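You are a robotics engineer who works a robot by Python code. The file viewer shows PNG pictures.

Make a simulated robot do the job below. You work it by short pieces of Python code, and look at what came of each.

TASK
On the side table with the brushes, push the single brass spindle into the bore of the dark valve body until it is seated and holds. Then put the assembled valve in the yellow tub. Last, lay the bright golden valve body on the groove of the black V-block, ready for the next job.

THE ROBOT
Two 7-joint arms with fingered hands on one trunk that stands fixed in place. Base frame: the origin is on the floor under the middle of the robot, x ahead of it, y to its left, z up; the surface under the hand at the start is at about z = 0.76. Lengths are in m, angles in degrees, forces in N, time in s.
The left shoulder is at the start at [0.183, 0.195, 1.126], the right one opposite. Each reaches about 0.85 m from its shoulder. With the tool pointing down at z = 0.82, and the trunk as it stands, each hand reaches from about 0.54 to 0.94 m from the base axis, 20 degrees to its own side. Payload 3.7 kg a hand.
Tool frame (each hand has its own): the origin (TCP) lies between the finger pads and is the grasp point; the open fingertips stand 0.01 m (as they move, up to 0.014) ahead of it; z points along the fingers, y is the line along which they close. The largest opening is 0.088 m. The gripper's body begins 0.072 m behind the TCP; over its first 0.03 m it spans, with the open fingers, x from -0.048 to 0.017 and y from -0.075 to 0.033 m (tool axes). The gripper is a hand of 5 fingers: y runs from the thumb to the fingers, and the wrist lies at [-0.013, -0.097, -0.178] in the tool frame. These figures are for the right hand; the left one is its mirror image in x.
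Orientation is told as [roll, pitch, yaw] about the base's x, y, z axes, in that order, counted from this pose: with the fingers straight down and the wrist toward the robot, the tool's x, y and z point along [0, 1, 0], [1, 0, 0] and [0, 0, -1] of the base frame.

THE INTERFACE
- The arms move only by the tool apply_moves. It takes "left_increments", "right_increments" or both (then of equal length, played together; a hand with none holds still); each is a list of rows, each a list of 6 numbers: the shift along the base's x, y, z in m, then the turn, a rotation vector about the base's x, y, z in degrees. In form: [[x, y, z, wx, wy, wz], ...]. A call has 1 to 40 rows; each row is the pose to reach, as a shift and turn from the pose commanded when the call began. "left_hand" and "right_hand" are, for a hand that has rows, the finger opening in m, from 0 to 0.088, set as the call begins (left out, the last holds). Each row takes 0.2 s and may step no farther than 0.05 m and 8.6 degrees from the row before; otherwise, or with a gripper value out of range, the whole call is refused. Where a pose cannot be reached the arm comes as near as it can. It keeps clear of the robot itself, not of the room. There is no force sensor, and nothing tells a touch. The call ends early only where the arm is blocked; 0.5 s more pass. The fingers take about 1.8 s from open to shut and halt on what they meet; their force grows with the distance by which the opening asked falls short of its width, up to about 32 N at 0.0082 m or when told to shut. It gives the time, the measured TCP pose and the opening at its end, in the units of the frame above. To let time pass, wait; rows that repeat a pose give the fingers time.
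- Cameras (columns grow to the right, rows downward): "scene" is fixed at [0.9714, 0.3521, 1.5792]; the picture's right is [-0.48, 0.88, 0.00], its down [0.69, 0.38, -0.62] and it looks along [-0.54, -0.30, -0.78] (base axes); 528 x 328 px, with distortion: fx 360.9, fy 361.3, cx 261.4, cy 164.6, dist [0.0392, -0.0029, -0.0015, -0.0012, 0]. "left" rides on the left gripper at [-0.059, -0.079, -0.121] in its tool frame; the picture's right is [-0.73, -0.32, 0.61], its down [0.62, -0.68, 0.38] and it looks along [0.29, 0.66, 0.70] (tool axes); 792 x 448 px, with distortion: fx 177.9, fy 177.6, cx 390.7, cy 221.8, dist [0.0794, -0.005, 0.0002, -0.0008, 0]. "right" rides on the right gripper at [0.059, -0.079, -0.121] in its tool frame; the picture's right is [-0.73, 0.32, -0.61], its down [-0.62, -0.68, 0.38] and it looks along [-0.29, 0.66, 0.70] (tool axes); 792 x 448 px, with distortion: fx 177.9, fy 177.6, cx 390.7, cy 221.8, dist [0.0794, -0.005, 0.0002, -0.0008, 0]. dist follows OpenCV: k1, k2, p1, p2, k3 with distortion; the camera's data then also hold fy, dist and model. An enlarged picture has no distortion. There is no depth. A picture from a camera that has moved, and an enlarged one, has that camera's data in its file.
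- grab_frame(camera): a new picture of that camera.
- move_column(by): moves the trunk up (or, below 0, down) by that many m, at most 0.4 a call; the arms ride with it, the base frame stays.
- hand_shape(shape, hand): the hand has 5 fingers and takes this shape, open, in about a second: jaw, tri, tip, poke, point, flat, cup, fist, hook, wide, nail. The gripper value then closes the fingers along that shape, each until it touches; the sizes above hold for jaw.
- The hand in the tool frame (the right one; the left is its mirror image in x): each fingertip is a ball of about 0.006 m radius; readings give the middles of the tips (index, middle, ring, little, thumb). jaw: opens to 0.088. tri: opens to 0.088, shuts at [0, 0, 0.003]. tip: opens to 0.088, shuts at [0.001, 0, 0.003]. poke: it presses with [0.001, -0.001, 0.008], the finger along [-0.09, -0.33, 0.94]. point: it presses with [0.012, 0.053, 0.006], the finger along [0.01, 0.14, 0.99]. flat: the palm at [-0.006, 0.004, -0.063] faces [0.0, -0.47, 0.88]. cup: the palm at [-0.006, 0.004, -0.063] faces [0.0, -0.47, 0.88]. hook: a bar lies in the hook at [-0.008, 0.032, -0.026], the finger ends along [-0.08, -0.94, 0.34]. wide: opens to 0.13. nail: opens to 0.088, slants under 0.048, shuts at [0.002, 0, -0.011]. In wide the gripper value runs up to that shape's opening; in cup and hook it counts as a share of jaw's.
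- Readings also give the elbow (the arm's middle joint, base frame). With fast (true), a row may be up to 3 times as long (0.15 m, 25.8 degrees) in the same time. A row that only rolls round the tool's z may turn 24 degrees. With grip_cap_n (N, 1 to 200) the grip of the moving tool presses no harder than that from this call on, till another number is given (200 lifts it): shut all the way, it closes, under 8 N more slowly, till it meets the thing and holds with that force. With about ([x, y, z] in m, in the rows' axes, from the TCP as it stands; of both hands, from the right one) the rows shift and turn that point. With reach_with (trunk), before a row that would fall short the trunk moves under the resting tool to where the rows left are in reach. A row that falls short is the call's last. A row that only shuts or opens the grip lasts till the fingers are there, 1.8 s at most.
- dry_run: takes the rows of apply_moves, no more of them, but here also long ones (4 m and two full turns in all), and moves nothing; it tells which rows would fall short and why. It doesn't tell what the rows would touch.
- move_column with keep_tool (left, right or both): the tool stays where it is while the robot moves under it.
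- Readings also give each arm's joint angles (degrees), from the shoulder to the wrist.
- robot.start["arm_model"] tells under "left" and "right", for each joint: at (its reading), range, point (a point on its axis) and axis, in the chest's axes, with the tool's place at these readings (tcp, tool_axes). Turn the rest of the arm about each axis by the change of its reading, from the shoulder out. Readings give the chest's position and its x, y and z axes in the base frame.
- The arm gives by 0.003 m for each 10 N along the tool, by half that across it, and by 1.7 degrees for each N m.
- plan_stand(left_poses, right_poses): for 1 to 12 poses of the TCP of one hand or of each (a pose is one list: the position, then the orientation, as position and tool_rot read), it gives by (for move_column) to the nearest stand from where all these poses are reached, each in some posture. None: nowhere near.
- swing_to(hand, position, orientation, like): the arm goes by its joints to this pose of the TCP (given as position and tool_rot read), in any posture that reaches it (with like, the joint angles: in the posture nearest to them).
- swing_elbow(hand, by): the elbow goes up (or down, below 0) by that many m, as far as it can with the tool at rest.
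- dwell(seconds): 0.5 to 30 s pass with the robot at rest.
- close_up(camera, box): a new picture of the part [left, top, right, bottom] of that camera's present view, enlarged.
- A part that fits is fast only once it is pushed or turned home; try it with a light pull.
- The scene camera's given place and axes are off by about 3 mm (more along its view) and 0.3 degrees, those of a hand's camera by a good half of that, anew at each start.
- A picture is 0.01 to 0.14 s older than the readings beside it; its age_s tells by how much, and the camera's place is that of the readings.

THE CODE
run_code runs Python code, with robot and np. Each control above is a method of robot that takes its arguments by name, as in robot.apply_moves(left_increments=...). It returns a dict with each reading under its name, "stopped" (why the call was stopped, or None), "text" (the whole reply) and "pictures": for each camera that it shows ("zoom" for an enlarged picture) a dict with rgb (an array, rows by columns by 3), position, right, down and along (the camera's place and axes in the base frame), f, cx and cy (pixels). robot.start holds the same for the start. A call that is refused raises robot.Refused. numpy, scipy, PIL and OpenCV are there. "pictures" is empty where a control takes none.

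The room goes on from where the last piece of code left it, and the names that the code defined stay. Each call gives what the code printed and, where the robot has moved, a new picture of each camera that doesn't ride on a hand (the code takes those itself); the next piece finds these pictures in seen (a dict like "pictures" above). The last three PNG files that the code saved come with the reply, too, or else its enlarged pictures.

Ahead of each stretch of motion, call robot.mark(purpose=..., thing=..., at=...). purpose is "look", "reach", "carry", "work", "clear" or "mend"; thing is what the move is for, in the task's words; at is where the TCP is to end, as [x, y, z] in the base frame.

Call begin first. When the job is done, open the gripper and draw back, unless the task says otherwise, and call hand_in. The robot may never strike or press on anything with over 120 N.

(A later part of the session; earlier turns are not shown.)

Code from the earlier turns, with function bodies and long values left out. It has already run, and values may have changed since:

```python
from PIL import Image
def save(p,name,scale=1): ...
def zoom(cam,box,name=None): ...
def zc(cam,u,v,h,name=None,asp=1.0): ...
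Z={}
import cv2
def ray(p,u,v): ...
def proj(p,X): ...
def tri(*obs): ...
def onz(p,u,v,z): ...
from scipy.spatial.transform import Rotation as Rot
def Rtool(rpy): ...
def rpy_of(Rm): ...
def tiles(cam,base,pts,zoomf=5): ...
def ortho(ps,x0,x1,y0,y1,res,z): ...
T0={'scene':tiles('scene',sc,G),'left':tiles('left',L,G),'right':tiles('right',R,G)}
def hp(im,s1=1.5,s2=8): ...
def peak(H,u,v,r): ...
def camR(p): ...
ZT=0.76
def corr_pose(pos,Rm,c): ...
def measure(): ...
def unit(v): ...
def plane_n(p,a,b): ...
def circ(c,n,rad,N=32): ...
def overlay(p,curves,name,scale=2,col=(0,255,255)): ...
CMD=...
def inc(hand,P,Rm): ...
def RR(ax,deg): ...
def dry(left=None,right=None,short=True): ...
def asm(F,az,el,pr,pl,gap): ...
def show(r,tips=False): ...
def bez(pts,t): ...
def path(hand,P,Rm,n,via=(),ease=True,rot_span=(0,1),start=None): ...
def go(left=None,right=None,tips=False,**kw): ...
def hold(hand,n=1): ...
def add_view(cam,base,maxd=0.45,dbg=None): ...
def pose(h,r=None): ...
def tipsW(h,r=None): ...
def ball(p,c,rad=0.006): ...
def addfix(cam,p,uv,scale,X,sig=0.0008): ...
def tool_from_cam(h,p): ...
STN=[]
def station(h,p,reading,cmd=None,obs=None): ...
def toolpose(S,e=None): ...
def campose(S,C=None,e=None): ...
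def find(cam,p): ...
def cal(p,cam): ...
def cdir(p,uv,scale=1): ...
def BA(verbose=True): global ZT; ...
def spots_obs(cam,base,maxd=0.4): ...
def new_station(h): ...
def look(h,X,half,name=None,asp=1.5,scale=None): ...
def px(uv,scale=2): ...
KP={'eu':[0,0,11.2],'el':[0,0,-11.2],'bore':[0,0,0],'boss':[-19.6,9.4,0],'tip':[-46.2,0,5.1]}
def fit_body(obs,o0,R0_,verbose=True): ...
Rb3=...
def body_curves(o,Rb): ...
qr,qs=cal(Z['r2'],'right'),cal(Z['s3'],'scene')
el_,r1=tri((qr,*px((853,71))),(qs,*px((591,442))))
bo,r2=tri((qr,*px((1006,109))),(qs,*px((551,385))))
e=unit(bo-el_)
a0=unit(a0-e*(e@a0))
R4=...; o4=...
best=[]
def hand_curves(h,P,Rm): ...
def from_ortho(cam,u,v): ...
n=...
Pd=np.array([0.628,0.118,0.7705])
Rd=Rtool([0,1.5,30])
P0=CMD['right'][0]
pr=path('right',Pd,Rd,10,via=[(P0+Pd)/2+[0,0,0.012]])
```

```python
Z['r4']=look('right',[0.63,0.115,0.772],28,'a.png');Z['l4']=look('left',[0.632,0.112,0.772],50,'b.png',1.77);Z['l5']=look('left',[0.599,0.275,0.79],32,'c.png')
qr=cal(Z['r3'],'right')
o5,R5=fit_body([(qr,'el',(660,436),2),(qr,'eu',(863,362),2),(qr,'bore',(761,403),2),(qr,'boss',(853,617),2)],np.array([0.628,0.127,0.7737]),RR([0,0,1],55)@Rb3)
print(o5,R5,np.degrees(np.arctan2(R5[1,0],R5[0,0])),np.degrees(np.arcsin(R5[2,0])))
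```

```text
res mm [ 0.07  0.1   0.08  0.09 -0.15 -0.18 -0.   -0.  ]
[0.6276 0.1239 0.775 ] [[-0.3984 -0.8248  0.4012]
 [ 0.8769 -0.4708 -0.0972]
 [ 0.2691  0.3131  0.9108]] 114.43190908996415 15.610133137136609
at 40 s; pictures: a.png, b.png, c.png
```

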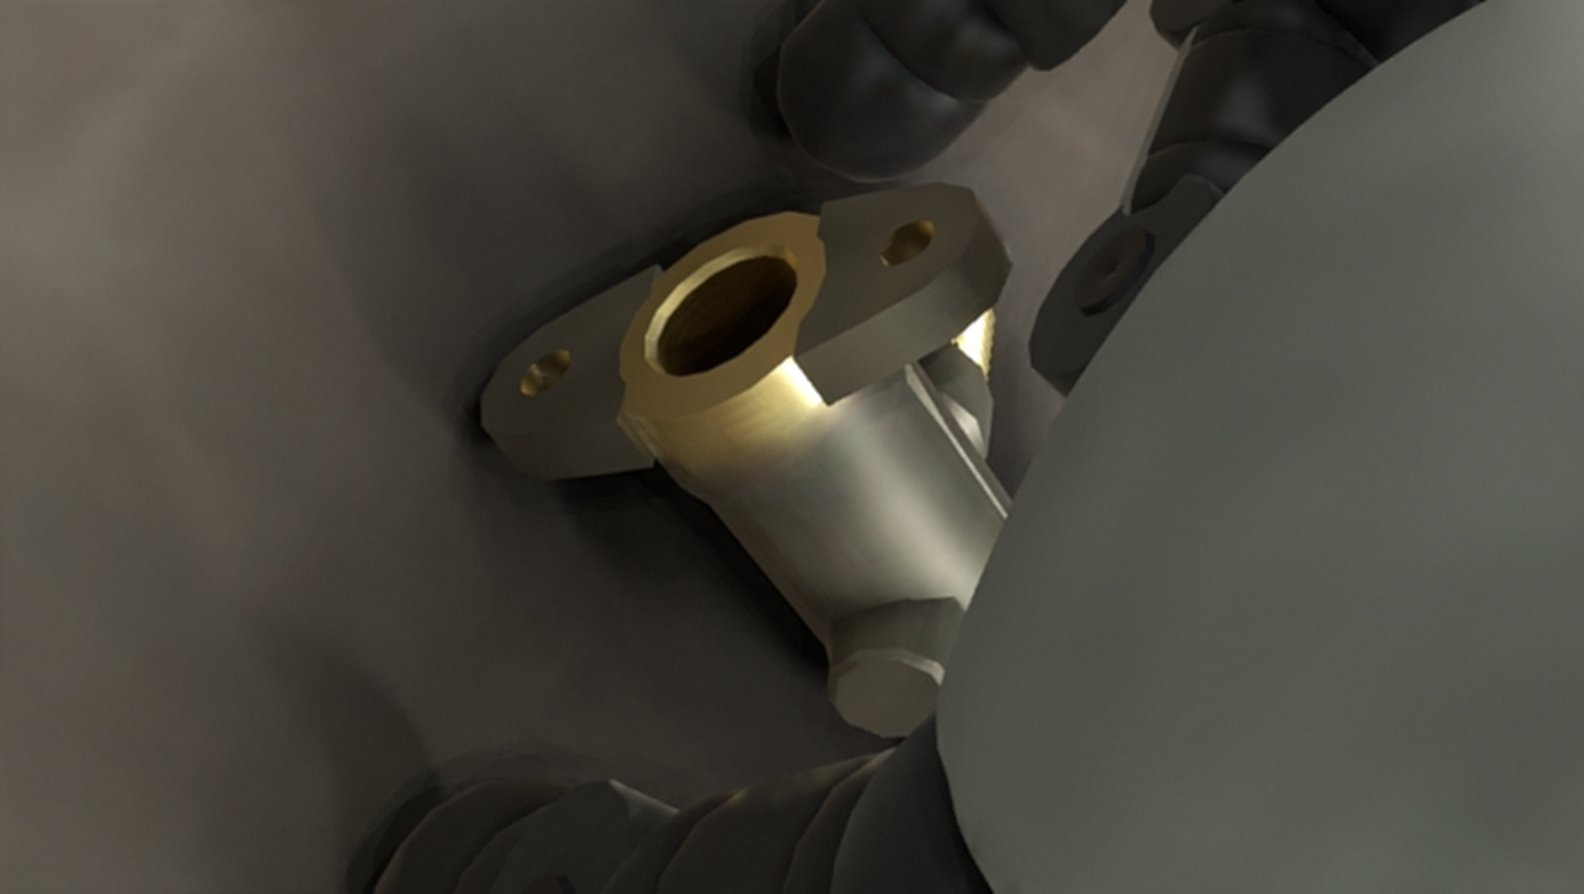

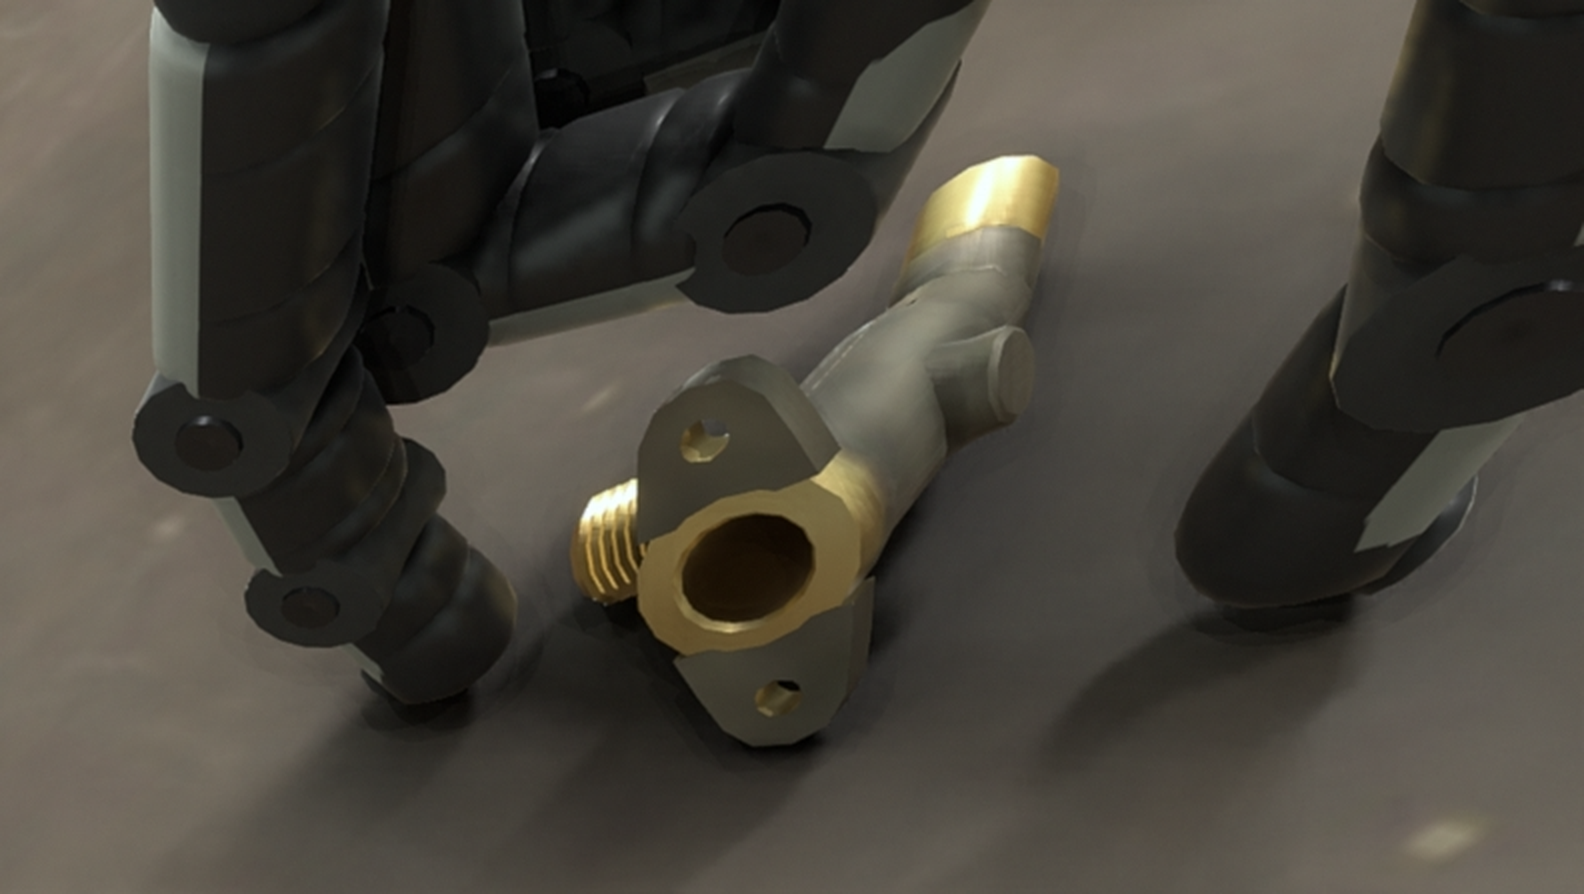

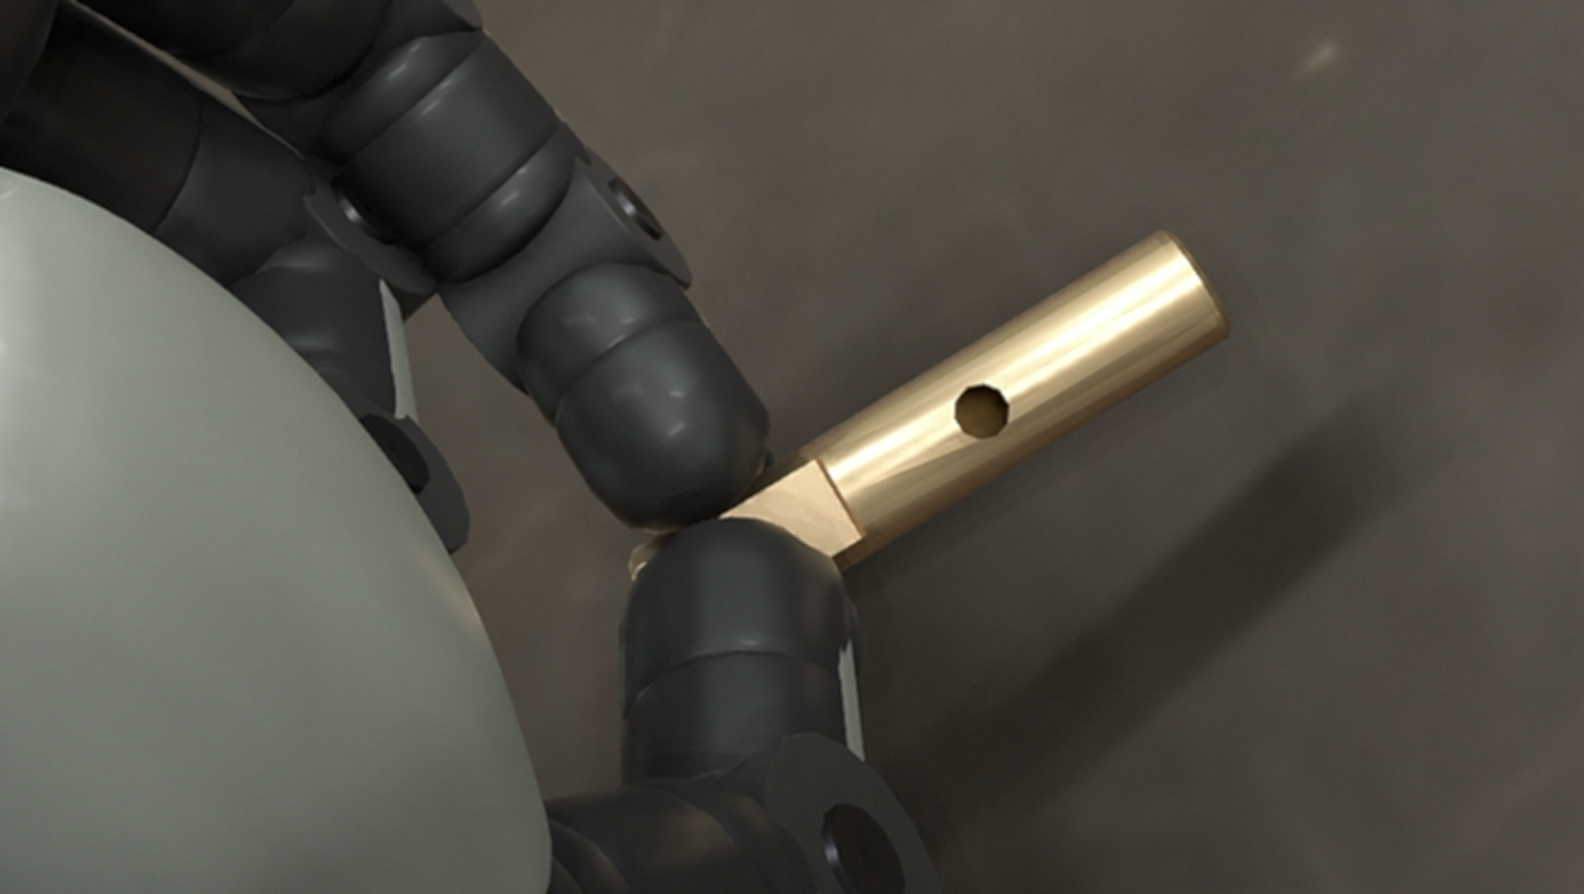

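```python
R=new_station('right');L=new_station('left');BA(False)
qr,ql=cal(Z['r4'],'right'),cal(Z['l4'],'left');KP['boss']=[-19.8,9.4,0]
o5,R5=fit_body([(qr,'el',(545,372),2),(qr,'eu',(907,243),2),(qr,'bore',(721,310),2),(qr,'boss',(885,695),2),(ql,'el',(778,697),2),(ql,'eu',(706,440),2),(ql,'bore',(745,571),2),(ql,'boss',(1013,374),2)],o5,R5)
az5=np.degrees(np.arctan2(R5[1,0],R5[0,0]));print(o5,R5,az5,np.degrees(np.arcsin(R5[2,0])))
def seg(a,b,ra,rb,n=4): return [[*(np.array(a)*(1-t)+np.array(b)*t),ra*(1-t)+rb*t] for t in np.linspace(0,1,n)]
def hand_model(shape,w=0.005):
    h=w*500
    S=[[-13,-97,-178,37],[-13,-60,-128,35],[-13,-49,-114,33]]+seg((59,-79,-121),(68,-99,-142),13,16,3)+[[70,-108,-155,6]]+seg((15,-60,-120),(55,-82,-125),8,8)
    S+=seg((0,-35,-100),(6,16,-64),16,11)+seg((-30,-35,-100),(-39,10,-68),16,10)+seg((-15,-35,-100),(-15,18,-62),16,11)
    S+=seg((3,-25,-72),(3,-33-h/2,-45),17,12,3)
    if shape=='tip': S+=seg((3,-33-h/2,-45),(0,-19-h,-18),10,9,3)+seg((0,-19-h,-18),(0,-6-h,3),8,7,3)+seg((8,18,-62),(5,26+h/2,-30),9,8)+seg((5,26+h/2,-30),(2,16+h,-11),8,7,3)+seg((2,16+h,-11),(0,6+h,3),7,7,2)
    else: S+=seg((3,-33-h/2,-45),(2,-29-h,-19),10,9,3)+seg((2,-29-h,-19),(2,-9-h,-11),9,7,3)+seg((8,18,-62),(5,32+h/2,-34),9,8)+seg((5,32+h/2,-34),(3,20+h,-17),8,7,3)+seg((3,20+h,-17),(2,5+h,-11),7,7,2)
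    for x,y,z in[(-8,25,-30),(-23,20,-35),(-38,15,-42)]: S+=seg((x,y-4,z-28),(x,y,z),8,8,3)+seg((x,y,z),(x+2,3,z+2),8,7,3)
    return np.array(S,float)/1000
def world(h,M,P,Rm):
    c=M[:,:3]*([1,1,1] if h=='right' else [-1,1,1]);return np.c_[P+c@Rm.T,M[:,3]]
def gap(A,B):
    D=np.linalg.norm(A[:,None,:3]-B[None,:,:3],axis=2)-A[:,None,3]-B[None,:,3];i,j=np.unravel_index(D.argmin(),D.shape);return round(D[i,j]*1000),int(i),int(j)
def floor(A): return round((A[:,2]-A[:,3]-ZT).min()*1000),int((A[:,2]-A[:,3]).argmin())
def align(a,b):
    v=np.cross(a,b);return Rot.from_rotvec(unit(v)*np.arctan2(np.linalg.norm(v),a@b)).as_matrix() if np.linalg.norm(v)>1e-9 else np.eye(3)
sp_tip=np.array([-0.0325,-0.002,0.0022]);sp_ax=unit([0.974,0,-0.225])
def left_pose(o,u,pitch,s):
    B=Rtool([0,0,np.degrees(np.arctan2(u[1],u[0]))-90]);B=RR(u,pitch)@align(B@sp_ax,u)@B
    return o+u*s-B@sp_tip,B
def pin_pose(o,Rb_,roll,pitch,x=-25.5,half=45):
    u=Rb_[:,0];hz=unit([u[0],u[1],0]);Rm=Rtool([0,0,np.degrees(np.arctan2(u[1],u[0]))-90])
    Rm=RR(u,pitch)@RR(Rm[:,1],roll)@Rm
    up=unit(-Rm[:,2]+u*(Rm[:,2]@u))
    c=o+u*x/1000+up*0.0125*np.cos(np.radians(half))
    return c-Rm@np.array([0.0005,-0.0003,0.003]),Rm
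u5=R5[:,0]
for roll,pr_,pl_ in[(30,0,0),(30,0,-20),(30,10,-20),(30,10,-10),(25,10,-20),(30,-15,15),(35,0,-15),(35,5,-20)]:
    A=world('right',hand_model('tip'),*pin_pose(o5,R5,roll,pr_));out=[]
    for s in(0.004,-0.025):
        B=world('left',hand_model('nail',0.002),*left_pose(o5,u5,pl_,s));out.append((gap(A,B),floor(B)))
    print(roll,pr_,pl_,'right floor',floor(A),out)
overlay(ql,body_curves(o5,R5),'a.png')
```

```text
right 8 spots
left 10 spots
res mm [-0.1   0.05  0.05 -0.01 -0.03 -0.01  0.23  0.03  0.02  0.24  0.03 -0.23
 -0.12  0.16  0.06  0.  ]
[0.6267 0.1248 0.7744] [[-0.4096 -0.8174  0.4051]
 [ 0.8673 -0.4867 -0.105 ]
 [ 0.2829  0.3083  0.9082]] 115.28333187250266 16.436112392406205
30 0 0 right floor (9, 31) [((-20, 4, 5), (24, 31)), ((-6, 9, 4), (16, 31))]
30 0 -20 right floor (9, 31) [((37, 3, 3), (20, 28)), ((20, 40, 40), (12, 28))]
30 10 -20 right floor (8, 40) [((49, 40, 40), (20, 28)), ((20, 40, 40), (12, 28))]
30 10 -10 right floor (8, 40) [((37, 3, 3), (23, 31)), ((20, 40, 40), (15, 31))]
25 10 -20 right floor (8, 40) [((49, 40, 40), (20, 28)), ((20, 40, 40), (12, 28))]
30 -15 15 right floor (7, 31) [((43, 2, 3), (22, 40)), ((20, 31, 31), (14, 40))]
35 0 -15 right floor (9, 31) [((28, 3, 3), (22, 31)), ((20, 40, 40), (14, 31))]
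35 5 -20 right floor (8, 40) [((49, 40, 40), (20, 28)), ((20, 40, 40), (12, 28))]
at 40 s; pictures: a.png
```

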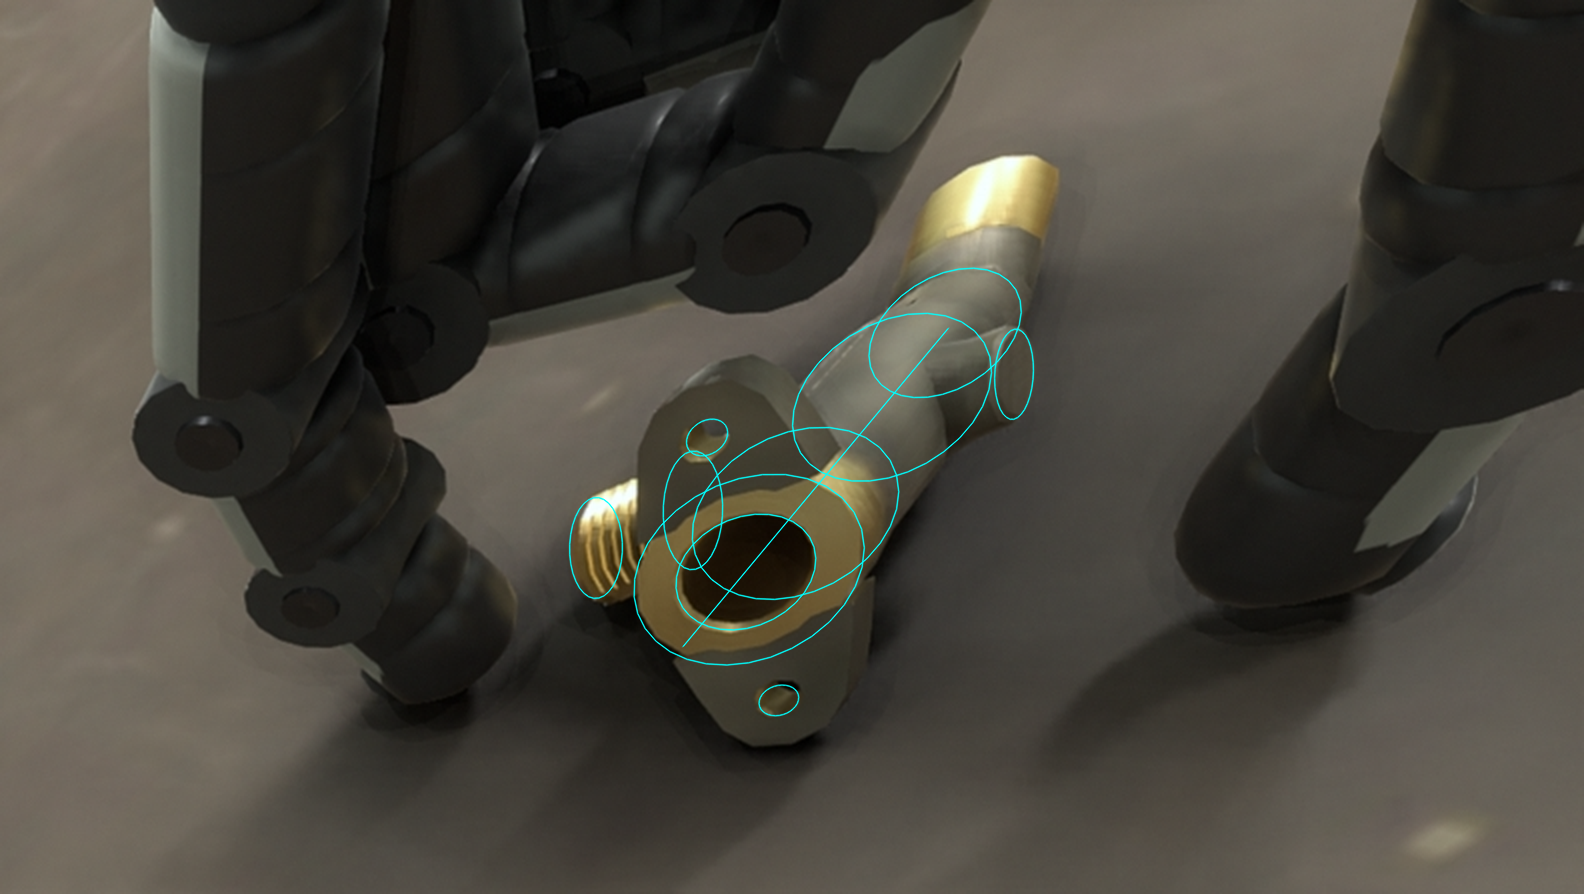

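```python
Ppin,Rpin=pin_pose(o5,R5,28,5);print(Ppin,rpy_of(Rpin))
Pl,Rl=left_pose(o5,u5,-20,0.022);print(Pl,rpy_of(Rl))
Ppre=Ppin+[0,0,0.014]
P0=CMD['right'][0]
pr=path('right',Ppre,Rpin,10,via=[P0+[0,0,0.035]],rot_span=(0.15,1))
pl=path('left',Pl,Rl,14,via=[Pl+u5*0.045+[0,0,0.003]],rot_span=(0,0.85))
pr+= [pr[-1]]*4
print([gap(world('right',hand_model('tip',0.03),*a),world('left',hand_model('nail',0.002),*b))[0] for a,b in zip(pr,pl)],[floor(world('left',hand_model('nail',0.002),*b))[0] for b in pl])
dry(pl+[left_pose(o5,u5,-20,-0.025)],pr+[(Ppin,Rpin)])
robot.mark(purpose='carry',thing='brass spindle',at=[float(x) for x in Pl])
r=go(pl,pr,True,right_hand=0.028)
Xm=o5+u5*0.012
Z['l6']=look('left',Xm,42,'a.png',1.77);Z['r6']=look('right',Xm,42,'b.png',1.77);Z['s6']=look('scene',Xm,16,'c.png')
```

```text
[0.6402 0.0994 0.778 ] [28.0594  4.7952 26.7014]
[0.6073 0.1744 0.7857] [  4.4213 -19.1501  19.4035]
[49, 39, 36, 37, 42, 49, 56, 61, 64, 65, 63, 62, 61, 60] [30, 32, 33, 34, 35, 36, 36, 35, 34, 32, 30, 28, 27, 26]
every row is in reach
t 43.6 stopped None
left [0.608, 0.1739, 0.7853] [4.6, -19.2, 19.4] w 0.0013 err mm [ 0.7 -0.5 -0.4] j [38.0, 28.8, -38.1, 123.1, -21.3, -88.8, 58.8]
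  tips [[-0.0026, 0.0045, -0.0108], [0.0067, -0.0017, -0.0474], [0.0217, -0.0047, -0.054], [0.0311, -0.0055, -0.0583], [-0.0013, -0.0092, -0.0118]]
right [0.6401, 0.0984, 0.7919] [27.9, 4.8, 26.4] w 0.0261 err mm [-0.1 -1.  -0.1] j [107.3, 21.1, -107.9, 91.6, -116.9, 29.8, -110.5]
  tips [[0.0, 0.0188, 0.0042], [-0.0069, -0.0033, -0.0398], [-0.0207, -0.0055, -0.0463], [-0.0296, -0.007, -0.0518], [0.0001, -0.0209, 0.0032]]
at 44 s; pictures: scene, a.png, b.png, c.png
```

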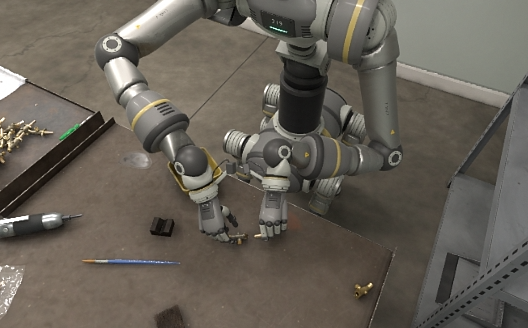

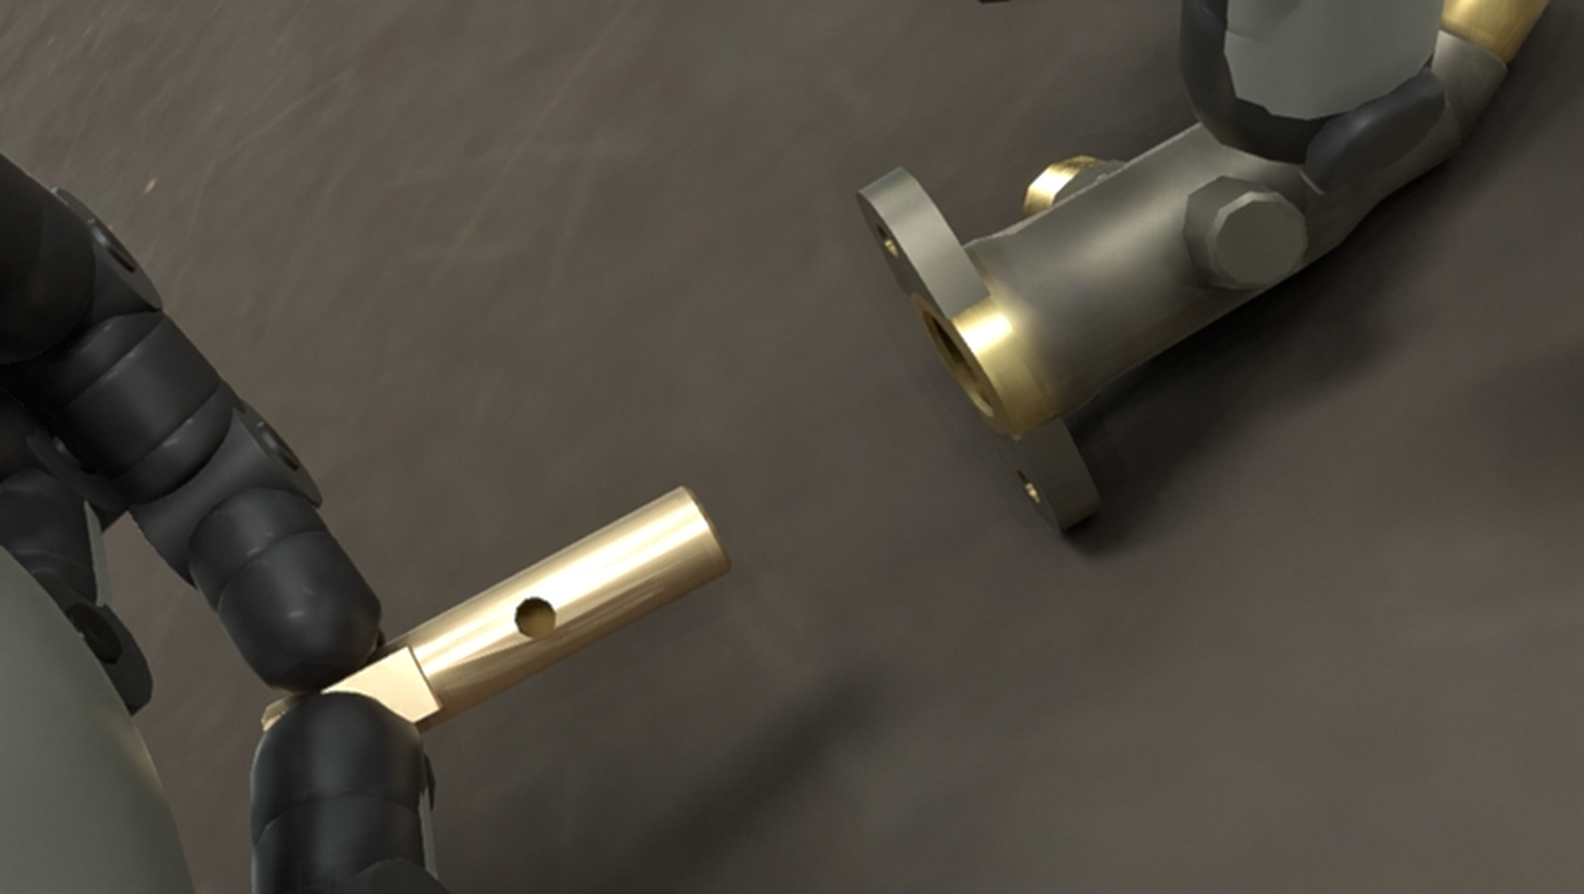

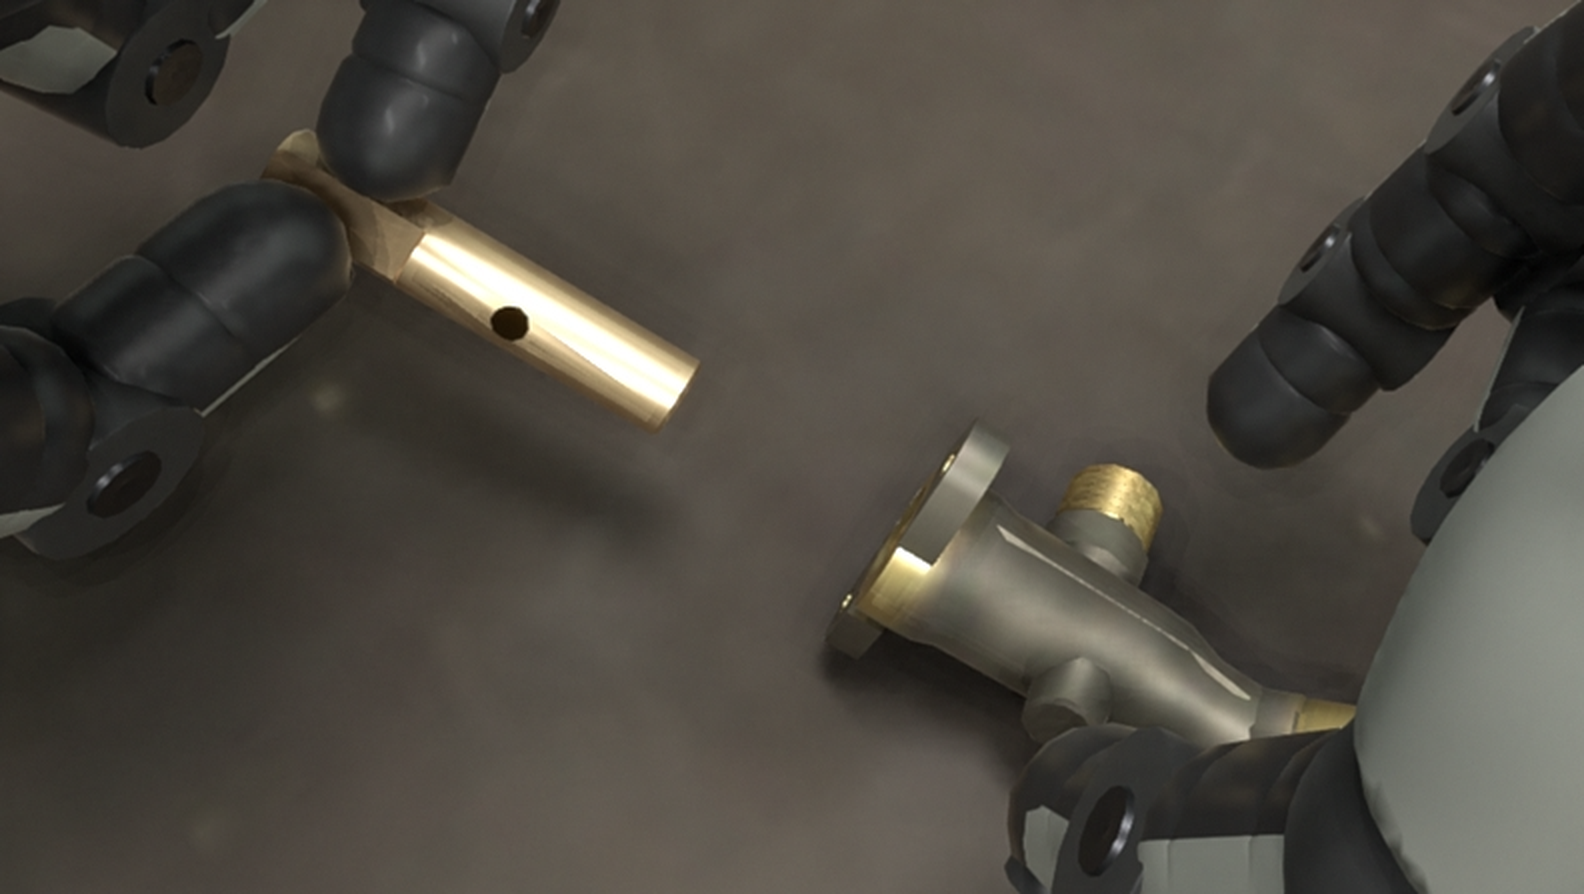

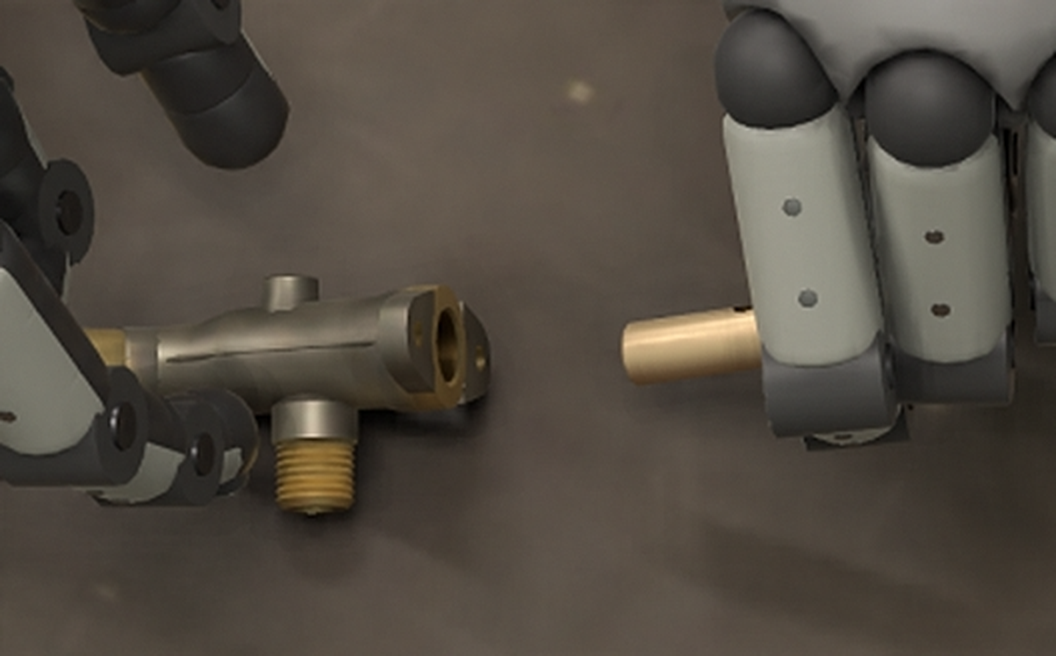

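```python
R=new_station('right');L=new_station('left');BA()
iR,iL=len(STN)-2,len(STN)-1
offR=toolpose(STN[iR])[0]-CMD['right'][0];print('offR',offR)
Pc=Ppin-offR
robot.mark(purpose='work',thing='dark valve body',at=[float(x) for x in Pc-[0,0,0.004]])
pr=[(Pc+[0,0,dz],Rpin) for dz in(0.012,0.009,0.005,0.002,0.0,-0.002,-0.004)]
r=go(right=pr,right_hand=0.005,tips=True)
Z['l6']=look('left',Xm-u5*0.012,42,'a.png',1.77);Z['r6']=look('right',Xm-u5*0.012,42,'b.png',1.77);Z['s6']=look('scene',Xm-u5*0.012,16,'c.png')
```

```text
right 5 spots
left 5 spots
scene [3.1008 0.7607 5.7583] [-0.2505  0.0218 -0.3412] sd [0.66 0.6  0.98]
left [ 0.4684 -0.7011 -1.793 ] [-0.0276 -0.0264  0.0007] sd [0.36 0.31 0.43]
right [ 0.1644 -0.8532  1.675 ] [-0.0144 -0.0871  0.1084] sd [0.25 0.28 0.39]
ZT 0.7591013087877122 0.0004505686673861537 rms [0.04 0.03 0.02 0.02 0.01 0.03 0.02 0.03 0.02 0.03 0.02 0.02 0.03 0.02
 0.03 1.08 0.21 0.17 0.36 0.61 0.25 0.12 0.52]
right [0.6284 0.1183 0.7702] [ 0.08  1.4  30.  ] cam/read/cmd minus true [array([ 0.7, -0.6,  1. ]), array([ 0.7, -1.2,  0.6]), array([-0.4, -0.3,  0.3])]
left [0.5999 0.2837 0.7839] [ 0.01  0.06 -0.02] cam/read/cmd minus true [array([-0.8, -0.1,  0.2]), array([1.2, 0.2, 0.1]), array([-0.8,  0.3,  0.5])]
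right [0.6399 0.0993 0.7917] [27.92  4.81 26.5 ] cam/read/cmd minus true [array([-0.9, -0.5,  0.8]), array([ 0.2, -0.9,  0.2]), array([0.3, 0.1, 0.3])]
left [0.6081 0.174  0.7853] [  4.58 -19.13  19.49] cam/read/cmd minus true [array([ 0.8, -0.1,  0.2]), array([-0.1, -0.1,  0. ]), array([-0.8,  0.4,  0.5])]
offR [-0.0003 -0.0001 -0.0003]
t 45.5 stopped None
left [0.6079, 0.1739, 0.7851] [4.6, -19.2, 19.4] w 0.0013 err mm [ 0.6 -0.5 -0.6] j [38.0, 28.8, -38.1, 123.1, -21.3, -88.8, 58.8]
  tips [[-0.0026, 0.0045, -0.0108], [0.0067, -0.0017, -0.0474], [0.0217, -0.0047, -0.054], [0.0311, -0.0055, -0.0583], [-0.0002, -0.0087, -0.0111]]
right [0.6401, 0.0982, 0.7753] [27.9, 4.8, 26.4] w 0.0036 err mm [-0.3 -1.2  1. ] j [105.5, 20.5, -108.3, 89.6, -117.9, 28.4, -111.1]
  tips [[0.0015, 0.0091, 0.0039], [-0.0069, -0.0033, -0.0398], [-0.0207, -0.0055, -0.0463], [-0.0312, -0.007, -0.052], [0.0004, -0.01, 0.0032]]
at 45 s; pictures: scene, a.png, b.png, c.png
```

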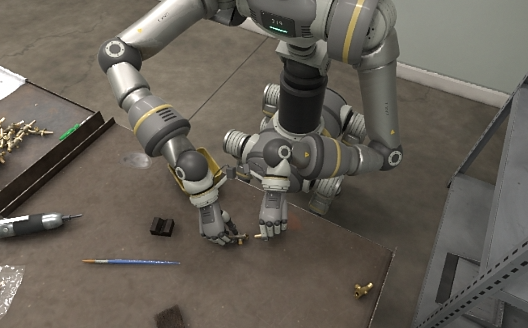

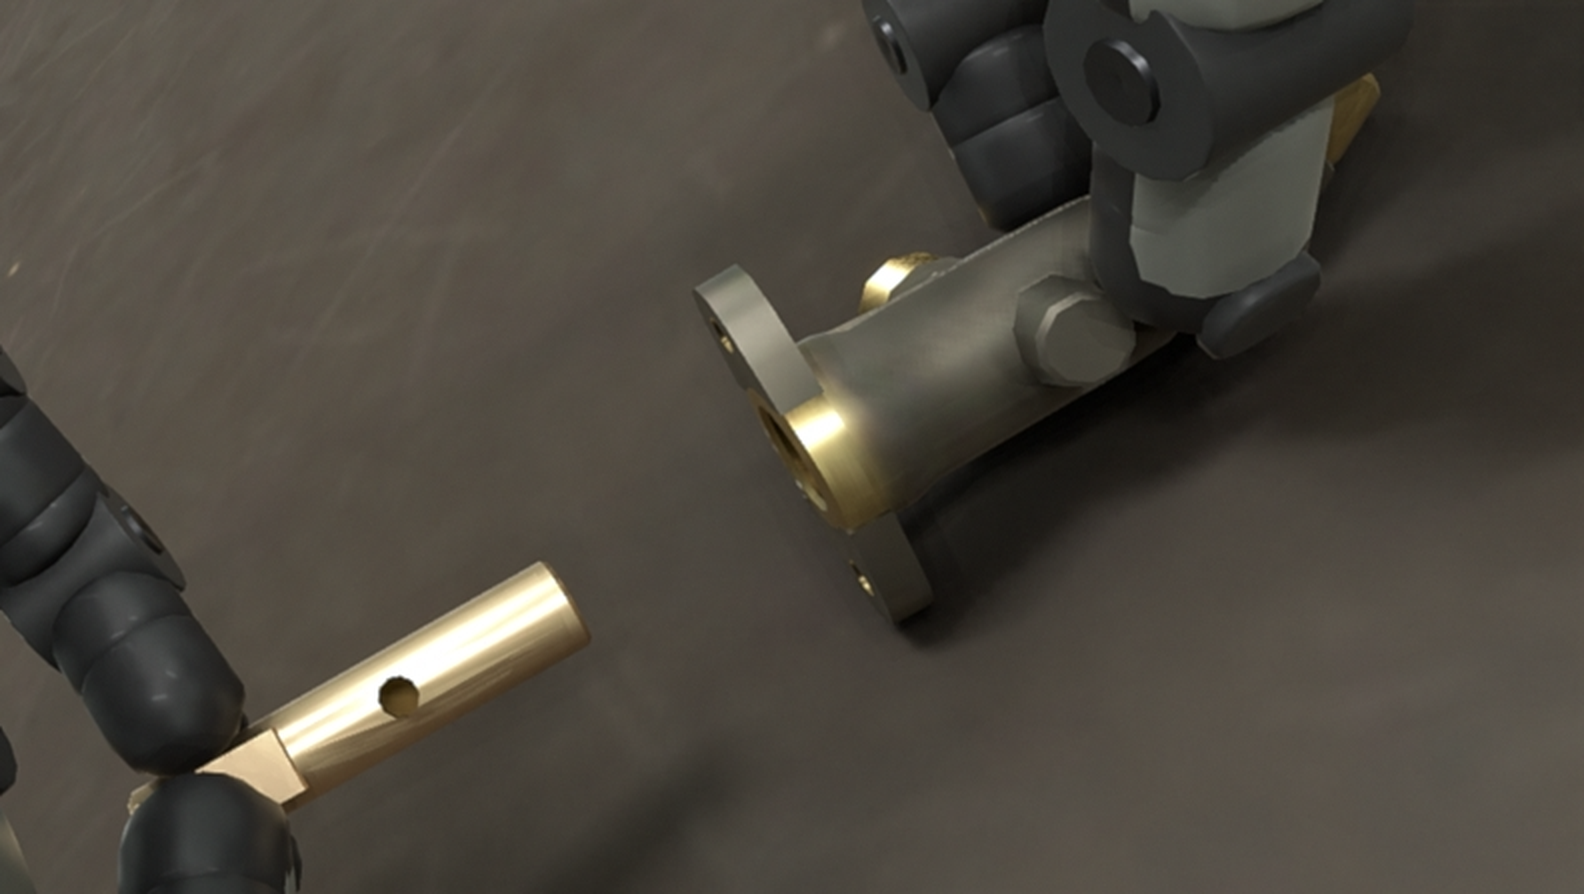

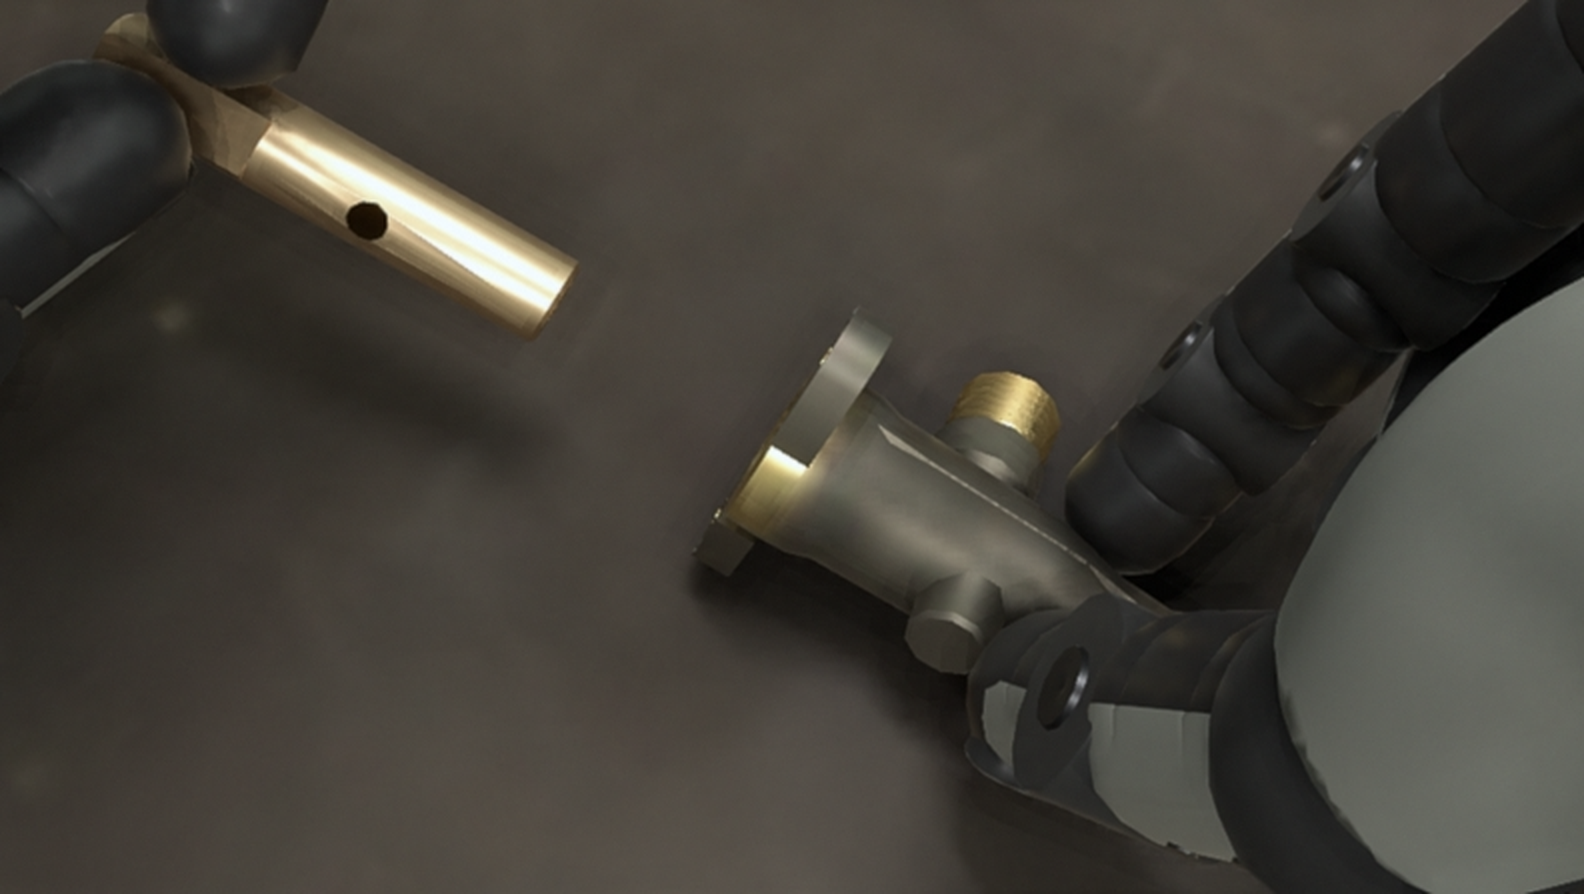

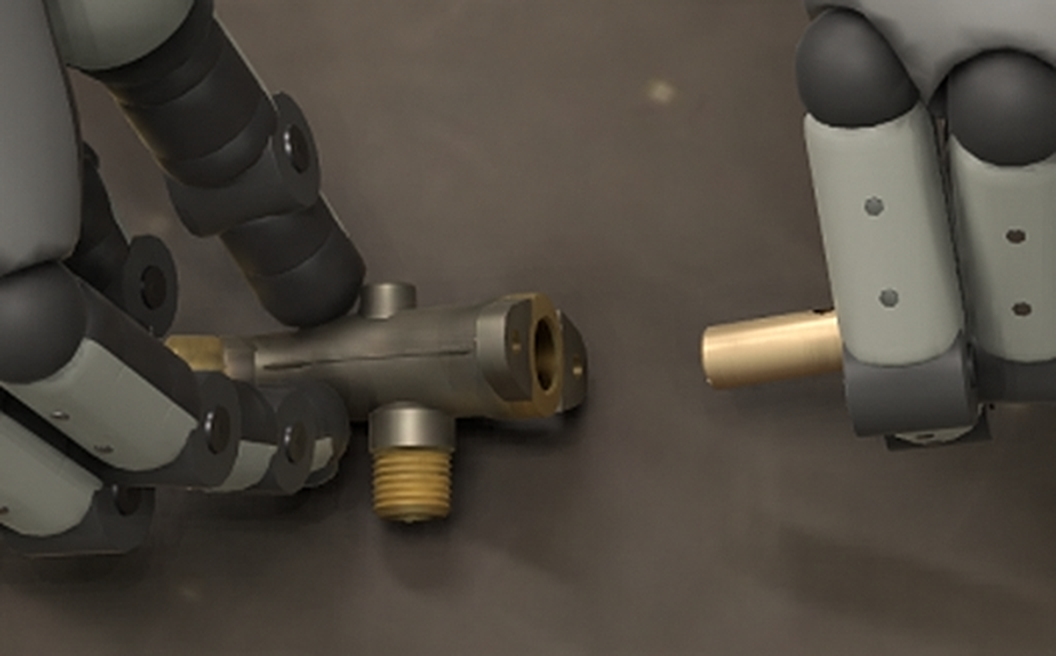

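```python
def upd(h):
    base=robot.grab_frame(camera=h)['pictures'][h]
    if find(h,base) is None: new_station(h)
upd('right');upd('left');BA(False)
ql,qr,qs=cal(Z['l6'],'left'),cal(Z['r6'],'right'),cal(Z['s6'],'scene')
o6,R6=fit_body([(ql,'el',(863,578),2),(ql,'eu',(720,333),2),(ql,'bore',(793,453),2),(ql,'boss',(1085,343),2),(qr,'boss',(945,641),2),(qr,'eu',(826,356),2),(qr,'el',(717,516),2),(qs,'eu',(516,341),2),(qs,'el',(578,367),2),(qs,'bore',(546,354),2),(qs,'boss',(388,287),2)],o5,R5)
def azel(a): return np.degrees(np.arctan2(a[1],a[0])).round(2),np.degrees(np.arcsin(a[2])).round(2)
print(o6,azel(R6[:,0]))
def rect(q,o,u,s0,s1,tmax=12,res=0.05):
    v=q['position']-o;v=unit(v-u*(v@u));t=np.cross(v,u)
    ss=np.arange(s0,s1,res);ts=np.arange(tmax,-tmax,-res);T,S=np.meshgrid(ts,ss,indexing='ij')
    P=o+(S[...,None]*u+T[...,None]*t)/1000;uv=proj(q,P.reshape(-1,3)).reshape(S.shape+(2,)).astype(np.float32)
    return cv2.remap(q['rgb'],uv[...,0],uv[...,1],cv2.INTER_CUBIC),ss,ts,t
def panel(qs_,o,u,s0,s1,name,res=0.05,tmax=9.5):
    ims=[]
    for q in qs_:
        im,ss,ts,t=rect(q,o,u,s0,s1,tmax,res);im=(255*(im/255.)**0.7).astype(np.uint8)
        for tv in(0,3.85,-3.85,6.5,-6.5):
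            row=int(round((ts[0]-tv)/res));m=(np.arange(len(ss))%24<3);im[row,m]=(0,255,255)
        for sv in np.arange(np.ceil(s0/5)*5,s1,5): im[:(22 if sv==0 else 8),min(int((sv-s0)/res),len(ss)-1)]=(255,255,0)
        ims.append(im)
    Image.fromarray(np.vstack(ims)).save(name)
def shots(X,hl=34,hs=13):
    return [cal(look('left',X,hl,None,1.77),'left'),cal(look('right',X,hl,None,1.77),'right'),cal(look('scene',X,hs,None,1.6),'scene')]
Q=shots(o6+R6[:,0]*0.01,38,14)
panel(Q,o6,R6[:,0],-28,50,'a.png')
```

```text
right 6 spots
left 4 spots
res mm [-0.05  0.12  0.05  0.13 -0.04  0.43  0.01 -0.14 -0.03  0.17  0.12 -0.31
  0.07 -0.2  -0.15 -0.11 -0.17 -0.02  0.   -0.05 -0.04  0.03]
[0.6268 0.127  0.7743] (np.float64(115.49), np.float64(16.85))
at 45 s; pictures: a.png
```

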